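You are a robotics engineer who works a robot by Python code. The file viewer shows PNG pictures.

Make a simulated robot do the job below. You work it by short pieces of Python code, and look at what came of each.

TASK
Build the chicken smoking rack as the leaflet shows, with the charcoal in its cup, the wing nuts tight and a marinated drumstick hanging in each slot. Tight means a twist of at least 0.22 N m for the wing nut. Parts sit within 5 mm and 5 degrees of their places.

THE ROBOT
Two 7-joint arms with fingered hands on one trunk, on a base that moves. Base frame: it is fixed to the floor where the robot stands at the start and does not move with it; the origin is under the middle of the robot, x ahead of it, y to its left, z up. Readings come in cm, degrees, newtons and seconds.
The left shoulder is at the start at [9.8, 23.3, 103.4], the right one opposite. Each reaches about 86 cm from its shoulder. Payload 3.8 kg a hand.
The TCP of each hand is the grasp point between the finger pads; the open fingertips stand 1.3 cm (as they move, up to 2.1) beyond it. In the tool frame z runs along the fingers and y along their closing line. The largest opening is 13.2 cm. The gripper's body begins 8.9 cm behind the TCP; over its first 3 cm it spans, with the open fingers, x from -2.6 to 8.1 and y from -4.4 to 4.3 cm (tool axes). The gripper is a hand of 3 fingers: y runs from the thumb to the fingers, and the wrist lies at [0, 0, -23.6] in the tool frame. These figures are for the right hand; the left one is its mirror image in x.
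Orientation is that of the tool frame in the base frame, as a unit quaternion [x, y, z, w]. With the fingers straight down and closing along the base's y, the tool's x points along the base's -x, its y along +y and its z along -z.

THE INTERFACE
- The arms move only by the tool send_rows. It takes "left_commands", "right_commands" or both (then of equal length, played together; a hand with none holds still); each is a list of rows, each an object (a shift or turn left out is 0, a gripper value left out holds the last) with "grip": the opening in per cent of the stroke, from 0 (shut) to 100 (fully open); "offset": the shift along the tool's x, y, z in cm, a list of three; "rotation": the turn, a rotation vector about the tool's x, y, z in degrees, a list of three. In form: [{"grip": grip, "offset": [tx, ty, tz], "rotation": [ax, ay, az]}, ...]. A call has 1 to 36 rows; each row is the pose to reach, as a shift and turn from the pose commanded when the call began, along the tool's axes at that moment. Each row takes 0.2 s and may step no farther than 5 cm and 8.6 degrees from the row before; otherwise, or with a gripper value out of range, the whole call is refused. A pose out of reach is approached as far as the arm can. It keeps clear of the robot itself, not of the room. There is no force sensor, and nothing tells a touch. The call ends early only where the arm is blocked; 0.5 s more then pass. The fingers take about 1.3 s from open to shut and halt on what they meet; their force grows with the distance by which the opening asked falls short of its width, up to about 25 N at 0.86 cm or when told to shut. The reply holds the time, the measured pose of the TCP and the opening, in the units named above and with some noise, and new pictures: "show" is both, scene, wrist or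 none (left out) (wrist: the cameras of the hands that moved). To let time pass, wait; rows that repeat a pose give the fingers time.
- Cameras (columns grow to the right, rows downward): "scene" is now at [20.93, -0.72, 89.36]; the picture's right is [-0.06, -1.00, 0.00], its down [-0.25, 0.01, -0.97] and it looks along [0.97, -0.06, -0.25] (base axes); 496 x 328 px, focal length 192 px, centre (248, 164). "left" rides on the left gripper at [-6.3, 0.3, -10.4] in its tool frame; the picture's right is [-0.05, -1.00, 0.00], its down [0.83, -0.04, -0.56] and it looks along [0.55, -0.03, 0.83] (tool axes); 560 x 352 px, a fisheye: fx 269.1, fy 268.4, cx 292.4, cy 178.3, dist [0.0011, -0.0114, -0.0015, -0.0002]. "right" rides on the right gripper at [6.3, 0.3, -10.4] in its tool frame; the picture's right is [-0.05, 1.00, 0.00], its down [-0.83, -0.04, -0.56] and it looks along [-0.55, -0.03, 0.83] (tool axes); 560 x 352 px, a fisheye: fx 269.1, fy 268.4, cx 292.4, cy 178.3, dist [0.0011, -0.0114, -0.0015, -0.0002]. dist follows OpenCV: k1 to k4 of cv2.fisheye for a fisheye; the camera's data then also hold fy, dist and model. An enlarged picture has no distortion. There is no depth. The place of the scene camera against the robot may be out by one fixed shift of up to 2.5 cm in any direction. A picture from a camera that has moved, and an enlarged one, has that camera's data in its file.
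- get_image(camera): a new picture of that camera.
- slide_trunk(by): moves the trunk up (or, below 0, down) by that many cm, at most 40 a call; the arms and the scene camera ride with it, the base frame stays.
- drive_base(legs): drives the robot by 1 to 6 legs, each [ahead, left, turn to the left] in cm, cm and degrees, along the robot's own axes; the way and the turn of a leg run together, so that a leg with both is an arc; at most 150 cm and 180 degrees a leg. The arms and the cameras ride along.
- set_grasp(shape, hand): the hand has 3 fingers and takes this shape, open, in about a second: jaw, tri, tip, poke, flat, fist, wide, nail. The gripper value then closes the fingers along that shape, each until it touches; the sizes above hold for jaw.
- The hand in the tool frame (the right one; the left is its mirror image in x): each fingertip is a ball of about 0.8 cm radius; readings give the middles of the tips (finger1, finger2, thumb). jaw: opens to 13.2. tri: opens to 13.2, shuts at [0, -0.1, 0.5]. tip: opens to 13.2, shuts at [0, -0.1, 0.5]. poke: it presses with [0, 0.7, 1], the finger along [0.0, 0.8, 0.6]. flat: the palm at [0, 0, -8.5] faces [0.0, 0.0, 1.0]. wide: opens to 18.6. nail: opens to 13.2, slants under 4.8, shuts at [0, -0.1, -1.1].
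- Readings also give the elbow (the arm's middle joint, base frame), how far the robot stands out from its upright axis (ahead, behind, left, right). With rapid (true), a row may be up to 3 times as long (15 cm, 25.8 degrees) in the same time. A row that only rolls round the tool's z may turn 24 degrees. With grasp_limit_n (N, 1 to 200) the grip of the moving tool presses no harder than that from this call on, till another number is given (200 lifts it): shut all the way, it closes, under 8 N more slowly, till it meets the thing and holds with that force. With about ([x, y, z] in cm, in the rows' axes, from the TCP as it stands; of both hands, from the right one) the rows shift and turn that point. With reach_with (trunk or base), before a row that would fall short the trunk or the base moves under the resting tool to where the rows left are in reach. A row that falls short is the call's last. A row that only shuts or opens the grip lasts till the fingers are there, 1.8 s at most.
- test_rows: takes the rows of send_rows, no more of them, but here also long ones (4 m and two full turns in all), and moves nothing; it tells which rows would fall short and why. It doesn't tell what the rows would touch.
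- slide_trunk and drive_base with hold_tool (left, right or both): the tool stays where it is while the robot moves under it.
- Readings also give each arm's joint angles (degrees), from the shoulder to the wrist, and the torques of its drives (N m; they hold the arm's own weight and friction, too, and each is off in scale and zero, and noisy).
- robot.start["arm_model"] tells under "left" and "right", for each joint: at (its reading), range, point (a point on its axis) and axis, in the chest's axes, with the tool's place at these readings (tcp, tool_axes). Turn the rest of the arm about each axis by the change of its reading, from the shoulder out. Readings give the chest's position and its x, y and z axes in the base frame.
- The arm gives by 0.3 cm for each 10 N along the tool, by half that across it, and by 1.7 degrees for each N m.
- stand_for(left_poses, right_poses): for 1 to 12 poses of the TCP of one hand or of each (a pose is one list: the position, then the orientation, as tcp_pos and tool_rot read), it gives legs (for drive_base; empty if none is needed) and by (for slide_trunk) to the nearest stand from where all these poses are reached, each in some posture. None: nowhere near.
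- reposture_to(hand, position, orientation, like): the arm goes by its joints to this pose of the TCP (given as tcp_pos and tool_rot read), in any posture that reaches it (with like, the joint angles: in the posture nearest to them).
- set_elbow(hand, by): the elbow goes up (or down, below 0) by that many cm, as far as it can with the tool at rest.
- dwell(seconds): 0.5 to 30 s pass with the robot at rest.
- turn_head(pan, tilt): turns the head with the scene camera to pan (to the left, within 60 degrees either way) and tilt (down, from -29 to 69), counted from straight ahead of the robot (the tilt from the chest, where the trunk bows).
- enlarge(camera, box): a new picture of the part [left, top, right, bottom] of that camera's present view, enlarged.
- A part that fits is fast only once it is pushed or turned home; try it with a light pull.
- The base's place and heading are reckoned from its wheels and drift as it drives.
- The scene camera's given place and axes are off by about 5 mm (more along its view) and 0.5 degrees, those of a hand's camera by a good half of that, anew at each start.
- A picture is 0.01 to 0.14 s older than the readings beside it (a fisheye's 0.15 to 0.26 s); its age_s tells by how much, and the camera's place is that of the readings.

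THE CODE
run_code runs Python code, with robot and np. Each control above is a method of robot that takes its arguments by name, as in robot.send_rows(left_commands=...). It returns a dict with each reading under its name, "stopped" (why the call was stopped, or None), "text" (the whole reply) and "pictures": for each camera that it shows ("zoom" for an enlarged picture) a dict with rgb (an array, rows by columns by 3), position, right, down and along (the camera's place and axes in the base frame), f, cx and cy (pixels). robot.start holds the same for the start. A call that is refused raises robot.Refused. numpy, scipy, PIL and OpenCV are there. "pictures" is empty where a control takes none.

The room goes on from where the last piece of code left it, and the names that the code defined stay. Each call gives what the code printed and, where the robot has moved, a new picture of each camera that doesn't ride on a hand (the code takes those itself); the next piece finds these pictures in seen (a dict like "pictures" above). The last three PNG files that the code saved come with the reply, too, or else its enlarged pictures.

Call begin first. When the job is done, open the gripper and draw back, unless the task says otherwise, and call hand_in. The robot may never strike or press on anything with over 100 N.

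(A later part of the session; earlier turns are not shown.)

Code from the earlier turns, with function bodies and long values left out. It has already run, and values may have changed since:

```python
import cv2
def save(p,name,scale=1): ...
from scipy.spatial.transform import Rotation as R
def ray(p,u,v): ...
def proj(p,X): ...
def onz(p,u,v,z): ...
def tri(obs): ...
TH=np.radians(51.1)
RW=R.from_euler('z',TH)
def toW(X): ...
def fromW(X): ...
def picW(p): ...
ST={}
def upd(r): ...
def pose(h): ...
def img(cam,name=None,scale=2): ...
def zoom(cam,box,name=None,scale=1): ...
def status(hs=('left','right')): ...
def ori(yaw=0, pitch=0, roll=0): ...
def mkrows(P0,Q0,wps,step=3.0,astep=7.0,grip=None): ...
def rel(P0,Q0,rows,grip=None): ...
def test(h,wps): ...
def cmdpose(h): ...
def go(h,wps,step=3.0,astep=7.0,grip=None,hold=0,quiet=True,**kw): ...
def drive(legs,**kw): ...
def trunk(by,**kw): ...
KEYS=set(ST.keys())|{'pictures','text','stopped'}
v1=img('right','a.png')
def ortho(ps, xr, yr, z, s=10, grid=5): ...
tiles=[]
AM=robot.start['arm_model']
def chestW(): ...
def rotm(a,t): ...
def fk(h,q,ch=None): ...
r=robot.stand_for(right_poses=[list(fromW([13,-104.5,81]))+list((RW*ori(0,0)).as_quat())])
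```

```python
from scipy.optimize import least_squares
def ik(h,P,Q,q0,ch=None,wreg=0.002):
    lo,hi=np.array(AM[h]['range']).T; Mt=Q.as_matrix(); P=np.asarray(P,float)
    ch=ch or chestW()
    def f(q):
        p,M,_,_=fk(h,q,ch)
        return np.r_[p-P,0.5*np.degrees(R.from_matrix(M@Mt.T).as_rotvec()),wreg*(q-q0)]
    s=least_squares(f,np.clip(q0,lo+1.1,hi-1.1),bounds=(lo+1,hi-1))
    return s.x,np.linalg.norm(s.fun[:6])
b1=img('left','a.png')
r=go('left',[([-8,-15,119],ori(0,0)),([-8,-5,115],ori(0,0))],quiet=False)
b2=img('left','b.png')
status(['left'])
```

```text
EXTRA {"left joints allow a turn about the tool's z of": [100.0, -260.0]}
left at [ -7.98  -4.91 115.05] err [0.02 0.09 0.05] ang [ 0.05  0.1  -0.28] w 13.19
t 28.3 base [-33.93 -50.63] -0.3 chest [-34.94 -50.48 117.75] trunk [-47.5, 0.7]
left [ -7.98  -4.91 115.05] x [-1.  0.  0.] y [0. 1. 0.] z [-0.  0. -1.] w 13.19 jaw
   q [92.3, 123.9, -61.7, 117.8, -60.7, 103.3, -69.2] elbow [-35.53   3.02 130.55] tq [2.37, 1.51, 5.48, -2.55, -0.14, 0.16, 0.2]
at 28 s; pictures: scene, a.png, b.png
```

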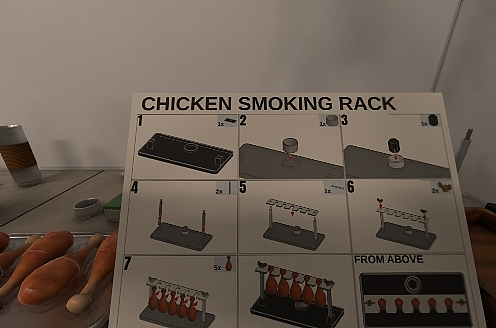

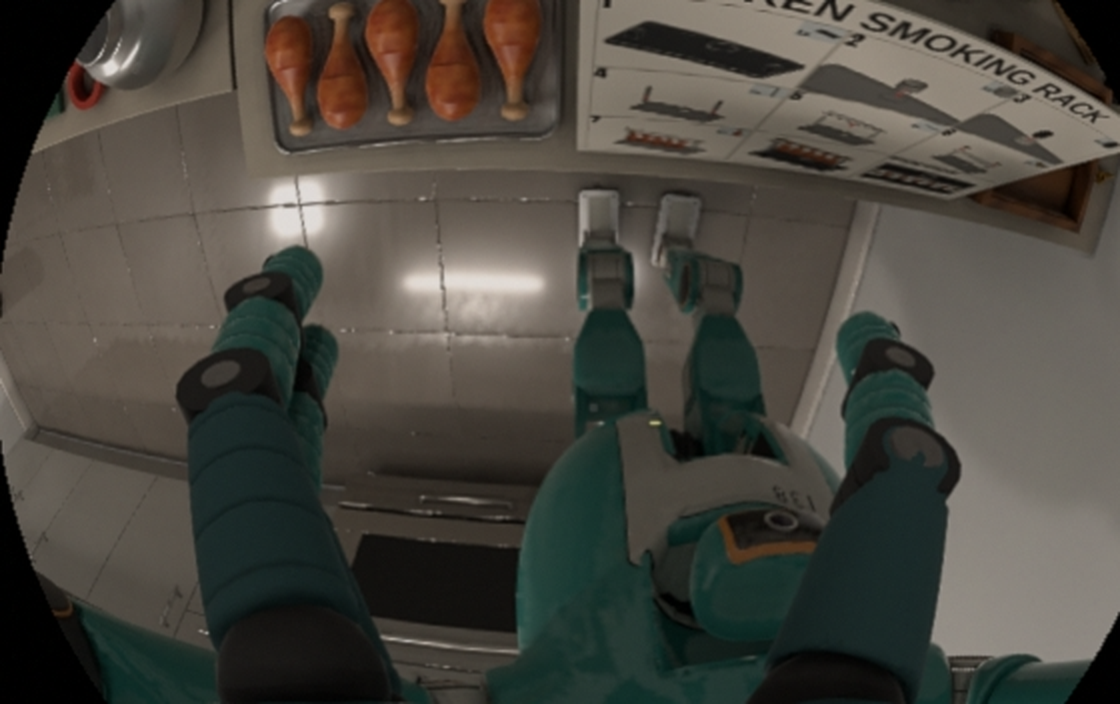

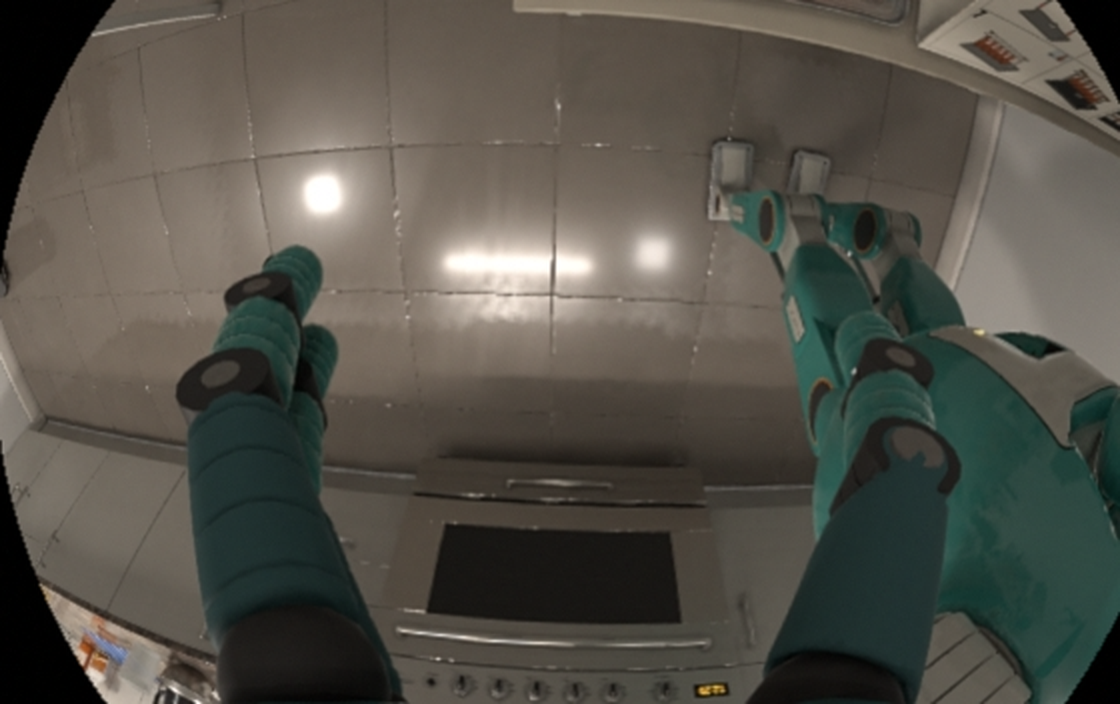

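```python
KEYS|={"left joints allow a turn about the tool's z of","right joints allow a turn about the tool's z of"}
Qs=R.from_euler('x',-30,degrees=True)*ori(90,0)
rr=test('left',[([-14,0,112],ori(45,0)),([-14,0,112],ori(90,0)),([-14,-2,110],Qs)])
```

```text
every row is in reach
left fingertips at the last pose, as now bent (base frame): [[28.6, -14.9, 108.9], [30.2, -16.2, 110.1], [38.6, -3.9, 109.6]]
at 28 s; pictures: scene
```

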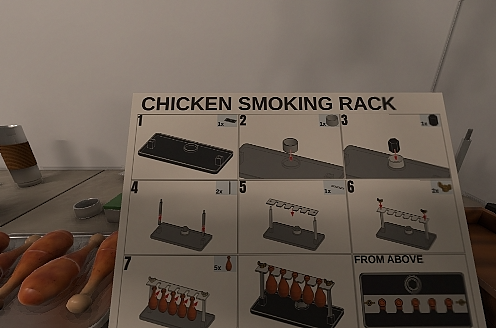

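```python
r=go('left',[([-14,0,112],ori(45,0)),([-14,0,112],ori(90,0)),([-14,-2,110],Qs)],quiet=False)
b3=img('left','a.png'); status(['left'])
def planeview(p,O,U,V,ur,vr,s=8,grid=10):
    H=int((vr[1]-vr[0])*s);Wd=int((ur[1]-ur[0])*s)
    us=ur[0]+(np.arange(Wd)+.5)/s; vs=vr[1]-(np.arange(H)+.5)/s
    X=np.array(O,float)+us[None,:,None]*np.array(U,float)+vs[:,None,None]*np.array(V,float)
    uv=proj(p,X).astype(np.float32)
    out=cv2.remap(p['rgb'],uv[...,0]-0.5,uv[...,1]-0.5,cv2.INTER_CUBIC)
    out=(255*(out/255.)**0.7).astype(np.uint8); ov=out.copy()
    if grid:
        for u in np.arange(np.ceil(ur[0]/grid)*grid,ur[1],grid): cv2.line(ov,(int((u-ur[0])*s),0),(int((u-ur[0])*s),H),(0,255,255),1)
        for v in np.arange(np.ceil(vr[0]/grid)*grid,vr[1],grid): cv2.line(ov,(0,int((vr[1]-v)*s)),(Wd,int((vr[1]-v)*s)),(0,255,255),1)
        out=cv2.addWeighted(ov,0.3,out,0.7,0)
        for u in np.arange(np.ceil(ur[0]/grid)*grid,ur[1],grid): cv2.putText(out,f'{u:g}',(int((u-ur[0])*s)+2,10),0,0.4,(255,255,0),1)
        for v in np.arange(np.ceil(vr[0]/grid)*grid,vr[1],grid): cv2.putText(out,f'{v:g}',(2,int((vr[1]-v)*s)-2),0,0.4,(255,255,0),1)
    return out
save(planeview(b3,[0,-50.6,0],[1,0,0],[0,0,1],(-70,30),(20,140),s=7),'b.png')
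```

```text
left at [-13.97  -1.93 110.06] err [0.03 0.07 0.06] ang [ 0.08 -0.27 -0.11] w 13.19
t 32.6 base [-33.92 -50.63] -0.3 chest [-34.96 -50.47 117.76] trunk [-47.5, 0.7]
left [-13.97  -1.93 110.06] x [-0.   -0.87  0.5 ] y [-1.  0. -0.] z [ 0.   -0.5  -0.87] w 13.19 jaw
   q [85.2, 137.8, -83.3, 106.6, -38.9, 93.2, -12.5] elbow [-42.72   0.82 131.14] tq [-1.47, 2.22, 6.4, -3.1, 0.33, 0.3, 0.13]
at 33 s; pictures: scene, a.png, b.png
```

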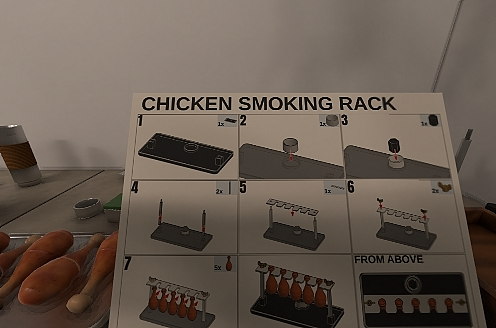

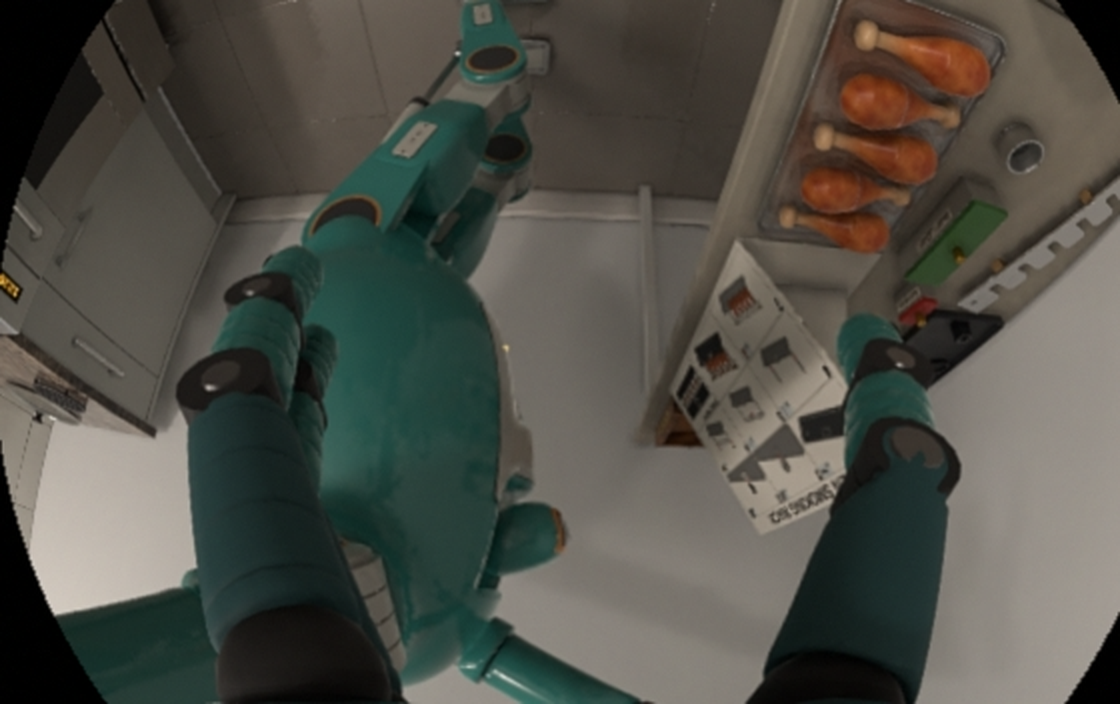

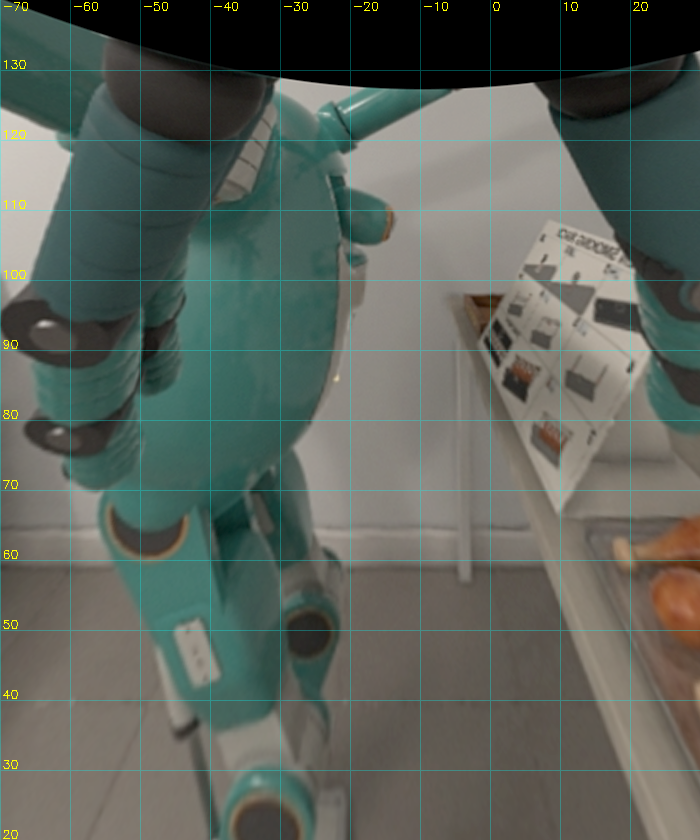

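```python
save(planeview(b1,[-36,0,0],[0,1,0],[0,0,1],(-85,-15),(50,135),s=7,grid=5),'a.png')
save(ortho([b2],(-60,10),(-80,-10),85,s=8),'b.png')
```

```text
at 33 s; pictures: a.png, b.png
```

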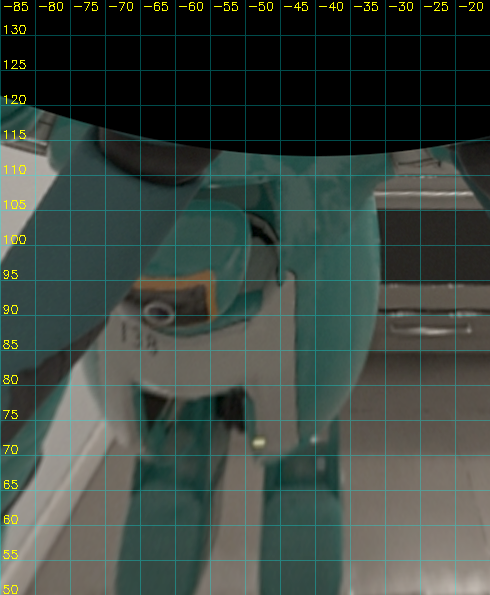

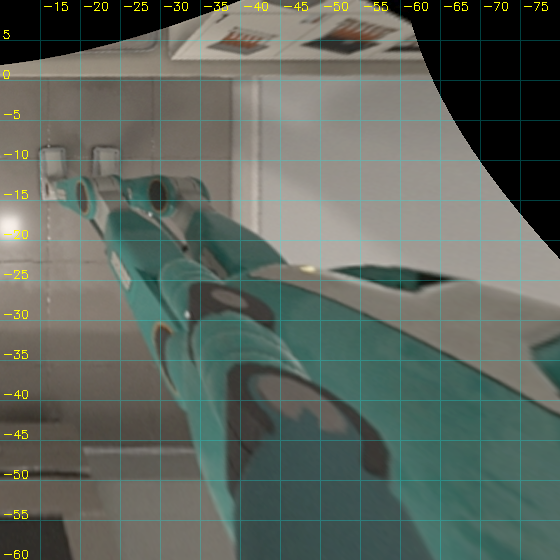

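```python
def baseW():
    x,y,hd=ST['robot x, y, heading']; return toW([x,y,0])[:2],hd-np.degrees(TH)
def driveW(x,y,hd=None,**kw):
    b,h0=baseW(); legs=[]
    if hd is not None and abs(hd-h0)>0.7: legs.append([0,0,float(hd-h0)]); h0=hd
    d=R.from_euler('z',-h0,degrees=True).apply([x-b[0],y-b[1],0])
    if np.hypot(d[0],d[1])>0.5: legs.append([float(d[0]),float(d[1]),0])
    r=drive(legs,**kw)
    ex={k:r[k] for k in r if k not in KEYS}
    if ex: print(ex)
    return r
r=driveW(-22,-48,40); status()
b4=img('left','a.png'); v2=img('right','b.png')
```

```text
t 36.3 base [-22.78 -47.84] 39.1 chest [-23.16 -48.66 117.78] trunk [-47.4, 0.7]
left [-37.61   2.13 110.04] x [ 0.55 -0.67  0.5 ] y [-0.77 -0.63 -0.  ] z [ 0.32 -0.39 -0.87] w 13.19 jaw
   q [85.1, 137.7, -83.2, 106.6, -38.9, 93.4, -12.4] elbow [-61.51 -14.13 131.11] tq [-0.85, 2.47, 5.72, -2.47, 0.25, 0.15, 0.15]
right [ 30.15 -21.06 124.35] x [-0.77 -0.63 -0.  ] y [-0.63  0.77 -0.  ] z [ 0. -0. -1.] w 13.2 jaw
   q [126.8, 22.5, -86.9, 10.9, 108.5, -114.6, -72.8] elbow [ 13.24 -41.58 134.81] tq [17.5, 5.63, 0.73, -1.21, -0.1, -0.02, 0.01]
at 36 s; pictures: scene, a.png, b.png
```

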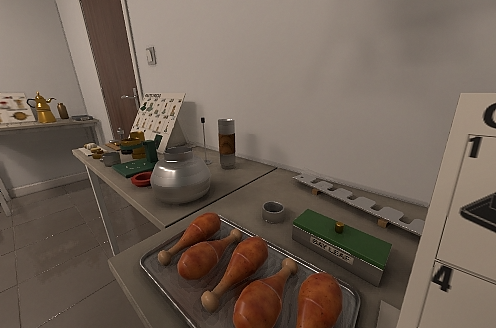

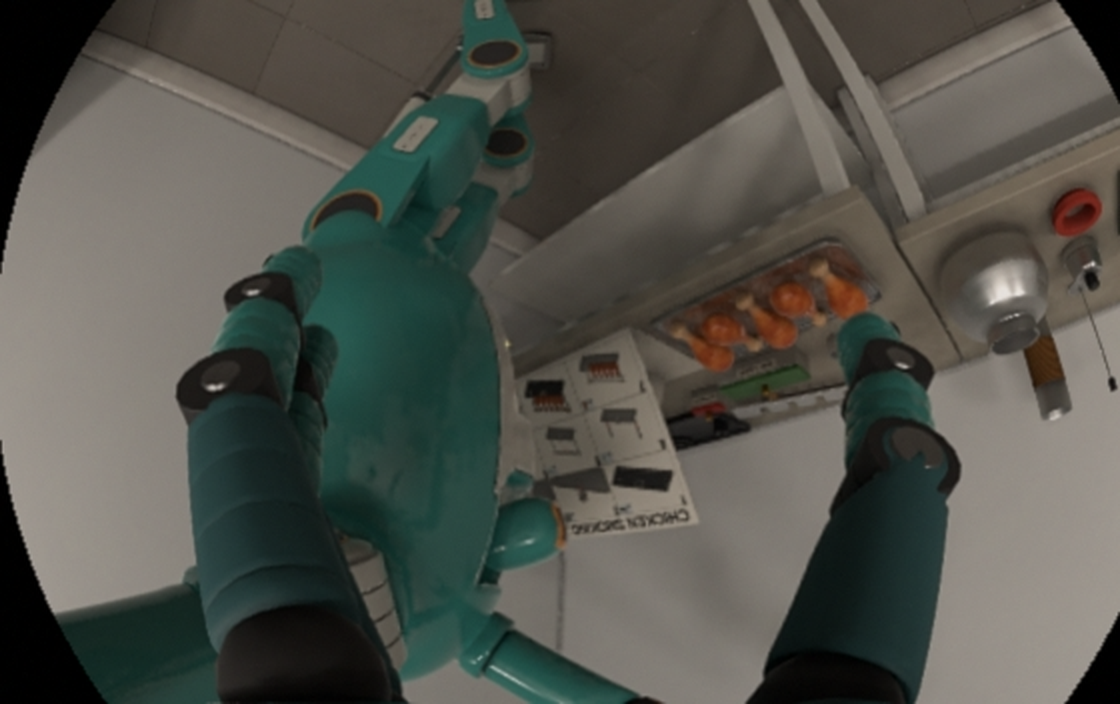

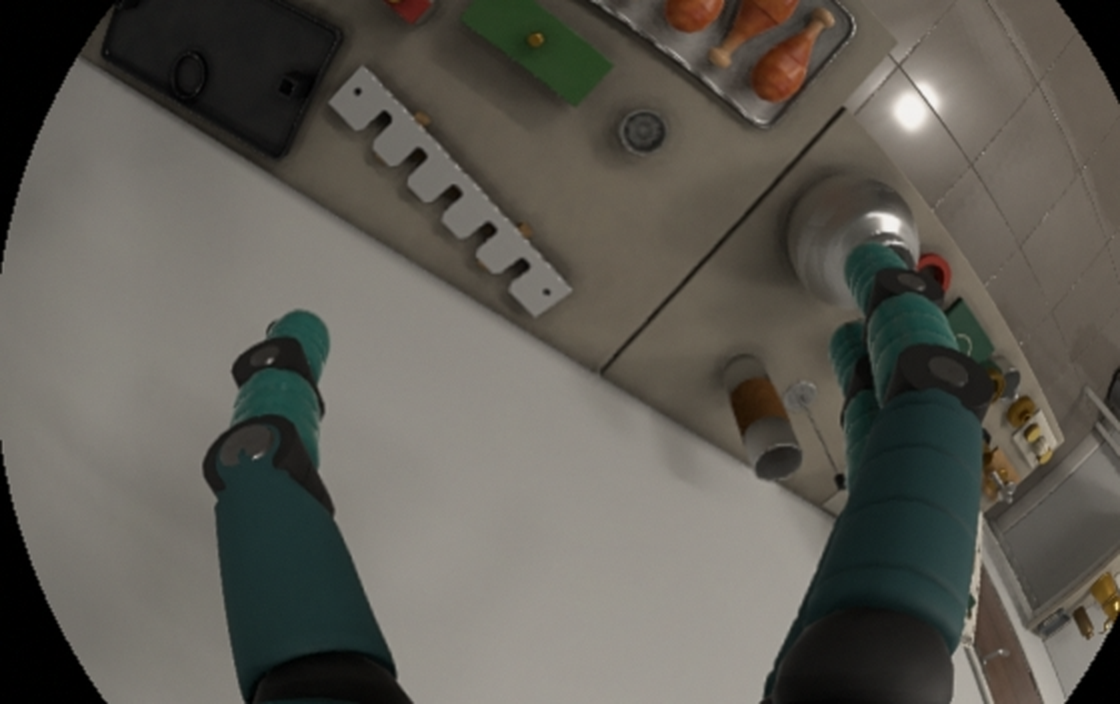

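```python
def segdist(a,b,pts):
    d=b-a;t=np.clip((pts-a)@d/(d@d),0,1);return np.min(np.linalg.norm(pts-(a+t[:,None]*d),axis=1))
LEAF=np.array([[3+12.1*t,y,80.5+26.4*t] for t in np.linspace(0,1,15) for y in np.linspace(-77.3,-35,30)])
def clear(h='right',q=None,ch=None):
    q=ST[h+'_joint angles'] if q is None else q
    P,M,pts,_=fk(h,q,ch); s=1 if h=='right' else -1
    cam=P+M@np.array([6.3*s,0,-10.4])
    return np.array([segdist(pts[1],pts[3],LEAF)-5,segdist(pts[3],pts[5],LEAF)-4.5,segdist(pts[5],P,LEAF)-4.5,np.min(np.linalg.norm(LEAF-cam,axis=1))-3])
LAST={}
def view(cam='right',name=None):
    LAST[cam]=img(cam,name); return LAST[cam]
def look(X,half,cam='right',name=None,p=None):
    p=p or LAST[cam]
    u,v=proj(p,X); d=np.linalg.norm(np.asarray(X)-p['position']); hp=max(half/d*p['f'],12)
    H,Wd=p['rgb'].shape[:2]
    box=[max(0,u-hp),max(0,v-hp),min(Wd,u+hp),min(H,v+hp)]
    if box[2]-box[0]<12 or box[3]-box[1]<12: return None
    return zoom(cam,[round(b) for b in box],name)
def bright(a,g=0.7): return (255*(a/255.)**g).astype(np.uint8)
def sheet(ps,name,n=3,g=0.7,ticks=True,size=None):
    ims=[]
    for p in ps:
        a=np.zeros((560,560,3),np.uint8)
        if p is not None:
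            b=bright(p['rgb'] if isinstance(p,dict) else p,g); a[:b.shape[0],:b.shape[1]]=b[:560,:560]
        if size: a=cv2.resize(a,(size,size),interpolation=cv2.INTER_AREA)
        ims.append(a)
    while len(ims)%n: ims.append(np.zeros_like(ims[0]))
    save(np.vstack([np.hstack(ims[i:i+n]) for i in range(0,len(ims),n)]),name)
print(tri([(v1,785/2,260/2),(v2,357/2,92/2)]),tri([(v1,965/2,313/2),(v2,547/2,293/2)]),tri([(v1,986/2,167/2),(v2,644/2,131/2)]))
print(onz(v2,357/2,92/2,81.5),onz(v2,547/2,293/2,81.5),onz(v2,644/2,131/2,82.5))
r=go('right',[([28,-21,112],ori(20,0)),([30,-22,103],ori(0,0))],quiet=False); status(['right']); print(clear())
v3=view('right','a.png')
```

```text
(array([ 41.57, -41.45,  80.68]), [0.17, 0.17]) (array([ 49.66, -11.77,  80.16]), [0.35, 0.35]) (array([ 28.64, -14.56,  80.5 ]), [0.33, 0.33])
[ 41.49 -41.24  81.5 ] [ 49.44 -12.12  81.5 ] [ 28.82 -14.99  82.5 ]
right at [ 30.11 -21.9  102.86] err [ 0.11  0.1  -0.14] ang [-0.05 -0.1  -0.17] w 13.2
t 38.8 base [-22.76 -47.84] 39.1 chest [-23.23 -48.76 117.81] trunk [-47.4, 0.7]
right [ 30.11 -21.9  102.86] x [-1.  0. -0.] y [ 0.  1. -0.] z [ 0. -0. -1.] w 13.2 jaw
   q [109.2, 42.5, -91.5, 65.3, 109.9, -85.3, -7.5] elbow [ 23.34 -51.17 127.94] tq [17.99, 4.73, 5.02, -1.96, -0.14, 0.04, -0.01]
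[12.96 18.11 15.32 13.88]
at 39 s; pictures: scene, a.png
```

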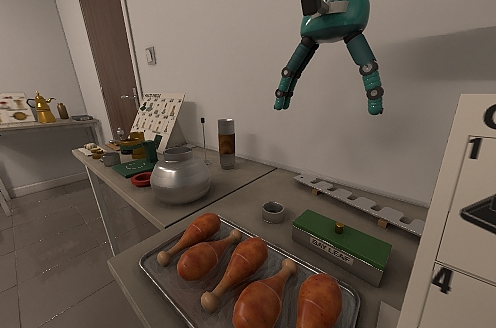

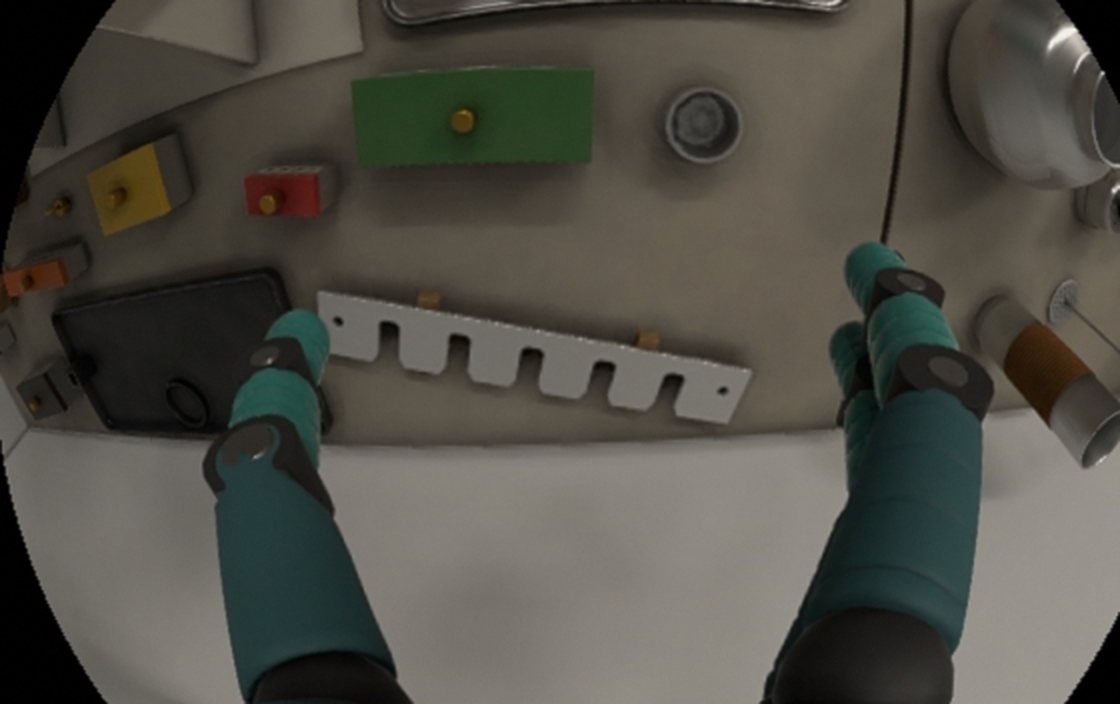

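```python
FE={'A':np.array([41.5,-41.3,81.5]),'B':np.array([49.5,-12.1,81.5]),'cup':np.array([28.8,-15,82.5]),'G':onz(v3,462/2,120/2,86),'Rd':onz(v3,268/2,203/2,84.5),'mid':np.array([45.5,-26.7,81.5])}
zs=[look(FE[k],3.2) for k in FE]
print([ (round(z['f']),z['along']) for z in zs])
sheet(zs,'a.png')
```

```text
[(2089, array([ 0.55, -0.03, -0.83])), (2089, array([ 0.55, -0.03, -0.83])), (2089, array([ 0.55, -0.03, -0.83])), (1839, array([ 0.55, -0.03, -0.83])), (1816, array([ 0.55, -0.03, -0.83])), (2089, array([ 0.55, -0.03, -0.83]))]
at 39 s; pictures: a.png
```

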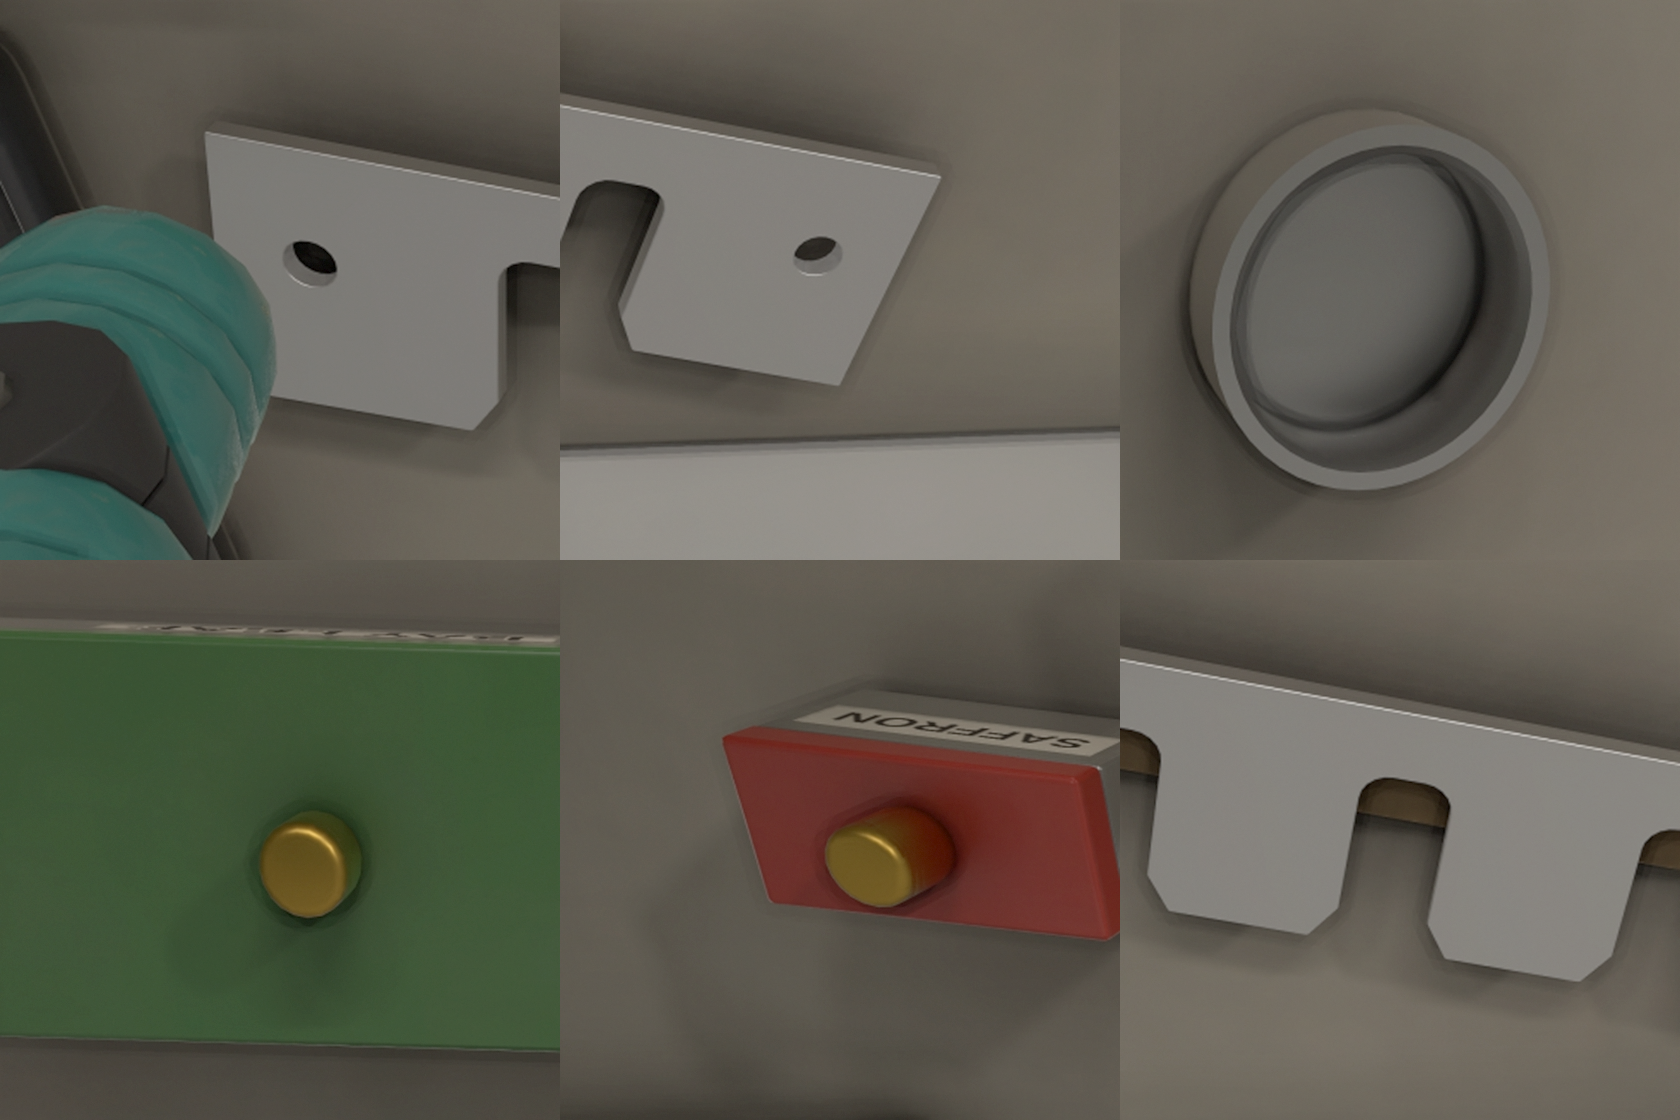

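```python
CAL=[{'A':zs[0],'B':zs[1],'cup':zs[2]}]
for P,Q in [([38,-24,103],ori(80,0)),([42,-22,106],ori(150,0)),([38,-24,103],ori(30,-15))]:
    r=go('right',[(P,Q)],hold=2); print(ST['right_joint angles'],clear())
    view(); CAL.append({k:look(FE[k],3.2) for k in('A','B','cup')})
sheet([c[k] for c in CAL[1:] for k in('A','B','cup')],'a.png')
```

```text
[104.8, 40.3, -86.0, 46.3, 105.0, -91.0, -103.7] [11.34 15.78 20.93 20.3 ]
EXTRA {'right hand out of reach, approached as far as the arm can': 'row 8 (row 8: joint 7 at its end (1 is at the shoulder); short by 0.7 cm and 6.0 degrees)'}
right at [ 40.79 -22.73 105.05] err [-1.21 -0.73 -0.95] ang [  0.35  -0.3  -20.18] w 13.2
[106.1, 24.1, -77.7, 10.4, 95.4, -97.4, -172.1] [11.45 13.33 23.99 28.77]
EXTRA {'right hand out of reach, approached as far as the arm can': 'row 2 (row 2: the arm is stretched; short by 0.2 cm and 7.0 degrees)'}
right at [ 40.43 -23.02 104.96] err [2.43 0.98 1.96] ang [15.81 -3.15 92.56] w 13.2
[106.0, 24.5, -78.6, 11.9, 96.1, -98.2, -164.5] [11.42 13.33 23.54 27.77]
at 45 s; pictures: scene, a.png
```

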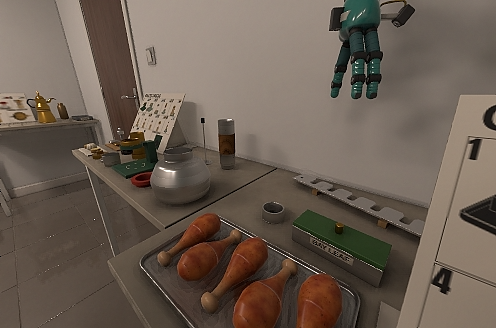

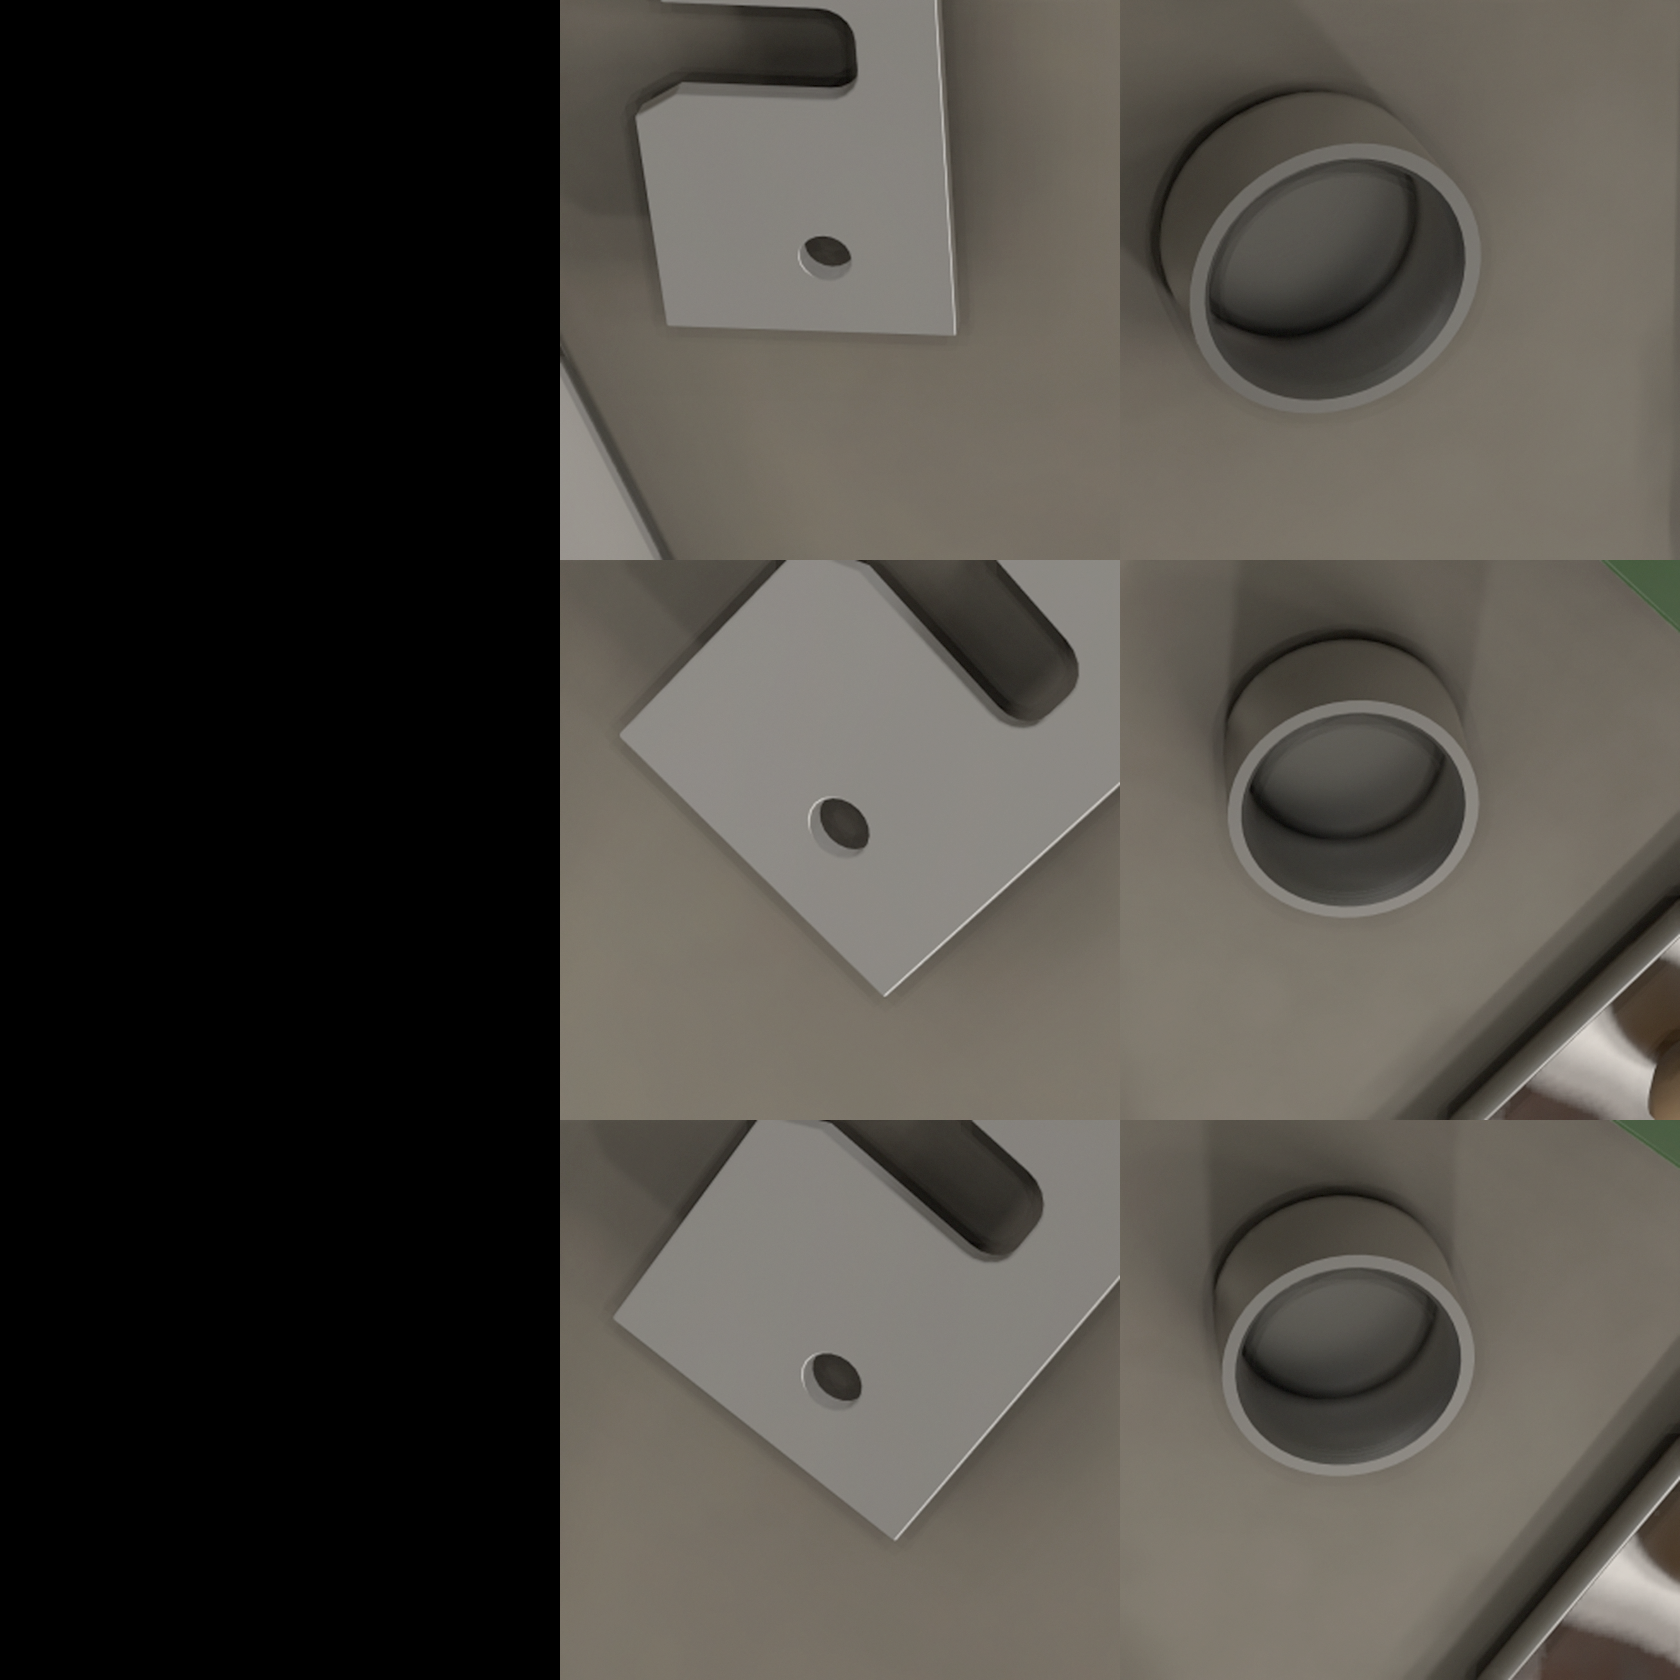

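```python
OBS=[]  # (picture, feature, u, v)
def addobs(z,**kw):
    for k,(u,v) in kw.items(): OBS.append((z,k,u,v))
addobs(CAL[0]['A'],A=(310,263.5),Ac=(205.5,132))
addobs(CAL[0]['B'],B=(818-560,256),Bc=(941-560,177),Bs=(839-560,386))
addobs(CAL[0]['cup'],cup=(1381.5-1120,307.5))
addobs(CAL[1]['B'],B=(825-560,258),Bc=(956-560,335),Bs=(667-560,325))
addobs(CAL[1]['cup'],cup=(1335.5-1120,278))
addobs(CAL[2]['B'],B=(839-560,827-560),Bc=(885-560,997-560),Bs=(619.5-560,735-560))
addobs(CAL[2]['cup'],cup=(1353.5-1120,809-560))
addobs(CAL[3]['B'],B=(832-560,1381-1120),Bc=(895-560,1540-1120),Bs=(613-560,1318-1120))
addobs(CAL[3]['cup'],cup=(1348.5-1120,1365.5-1120))
P,Q=pose('right')
r=go('right',[(P+[-4,-2,-1],Q)],quiet=False)
r=go('right',[([36,-26,103],ori(60,0)),([34,-26,103],ori(0,0))],quiet=False)
n0=len(CAL)
for P,Q in [([38,-20,100],ori(-70,0)),([36,-24,97],ori(0,0)),([33,-20,100],ori(-20,15))]:
    r=go('right',[(P,Q)],hold=2); print(ST['right_joint angles'],clear())
    view(); CAL.append({k:look(FE[k],3.2) for k in('A','B','cup')})
sheet([c[k] for c in CAL[n0:] for k in('A','B','cup')],'a.png')
```

```text
EXTRA {'right hand out of reach, approached as far as the arm can': 'row 4 (row 4: joint 7 at its end (1 is at the shoulder); short by 0.3 cm and 7.0 degrees)'}
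right at [ 40.54 -23.67 105.08] err [4.11 1.36 1.12] ang [ 3.24 -0.79 19.17] w 13.2
right at [ 38.56 -25.18 104.09] err [4.56 0.82 1.09] ang [ 3.42 -1.12 19.01] w 13.2
EXTRA {'right hand out of reach, approached as far as the arm can': 'row 8 (row 8: the arm is stretched; short by 0.4 cm and 3.0 degrees)'}
right at [ 39.83 -19.8  101.97] err [1.83 0.2  1.97] ang [ 3.4  -1.29 35.8 ] w 13.2
[103.2, 21.5, -70.0, 10.4, 90.0, -92.9, -6.3] [10.24 11.59 24.29 24.14]
right at [ 40.57 -24.03  98.77] err [ 4.57 -0.03  1.77] ang [ 3.62 -1.6  35.72] w 13.2
[94.7, 39.4, -71.7, 44.2, 92.6, -89.0, -62.2] [ 8.59 12.41 22.83 18.31]
right at [ 35.77 -22.73 101.83] err [ 2.77 -2.73  1.83] ang [ 3.24 -1.34 35.89] w 13.2
[96.0, 48.5, -73.1, 77.2, 81.4, -84.4, -16.7] [ 9.87 15.   17.11 12.68]
at 57 s; pictures: scene, a.png
```

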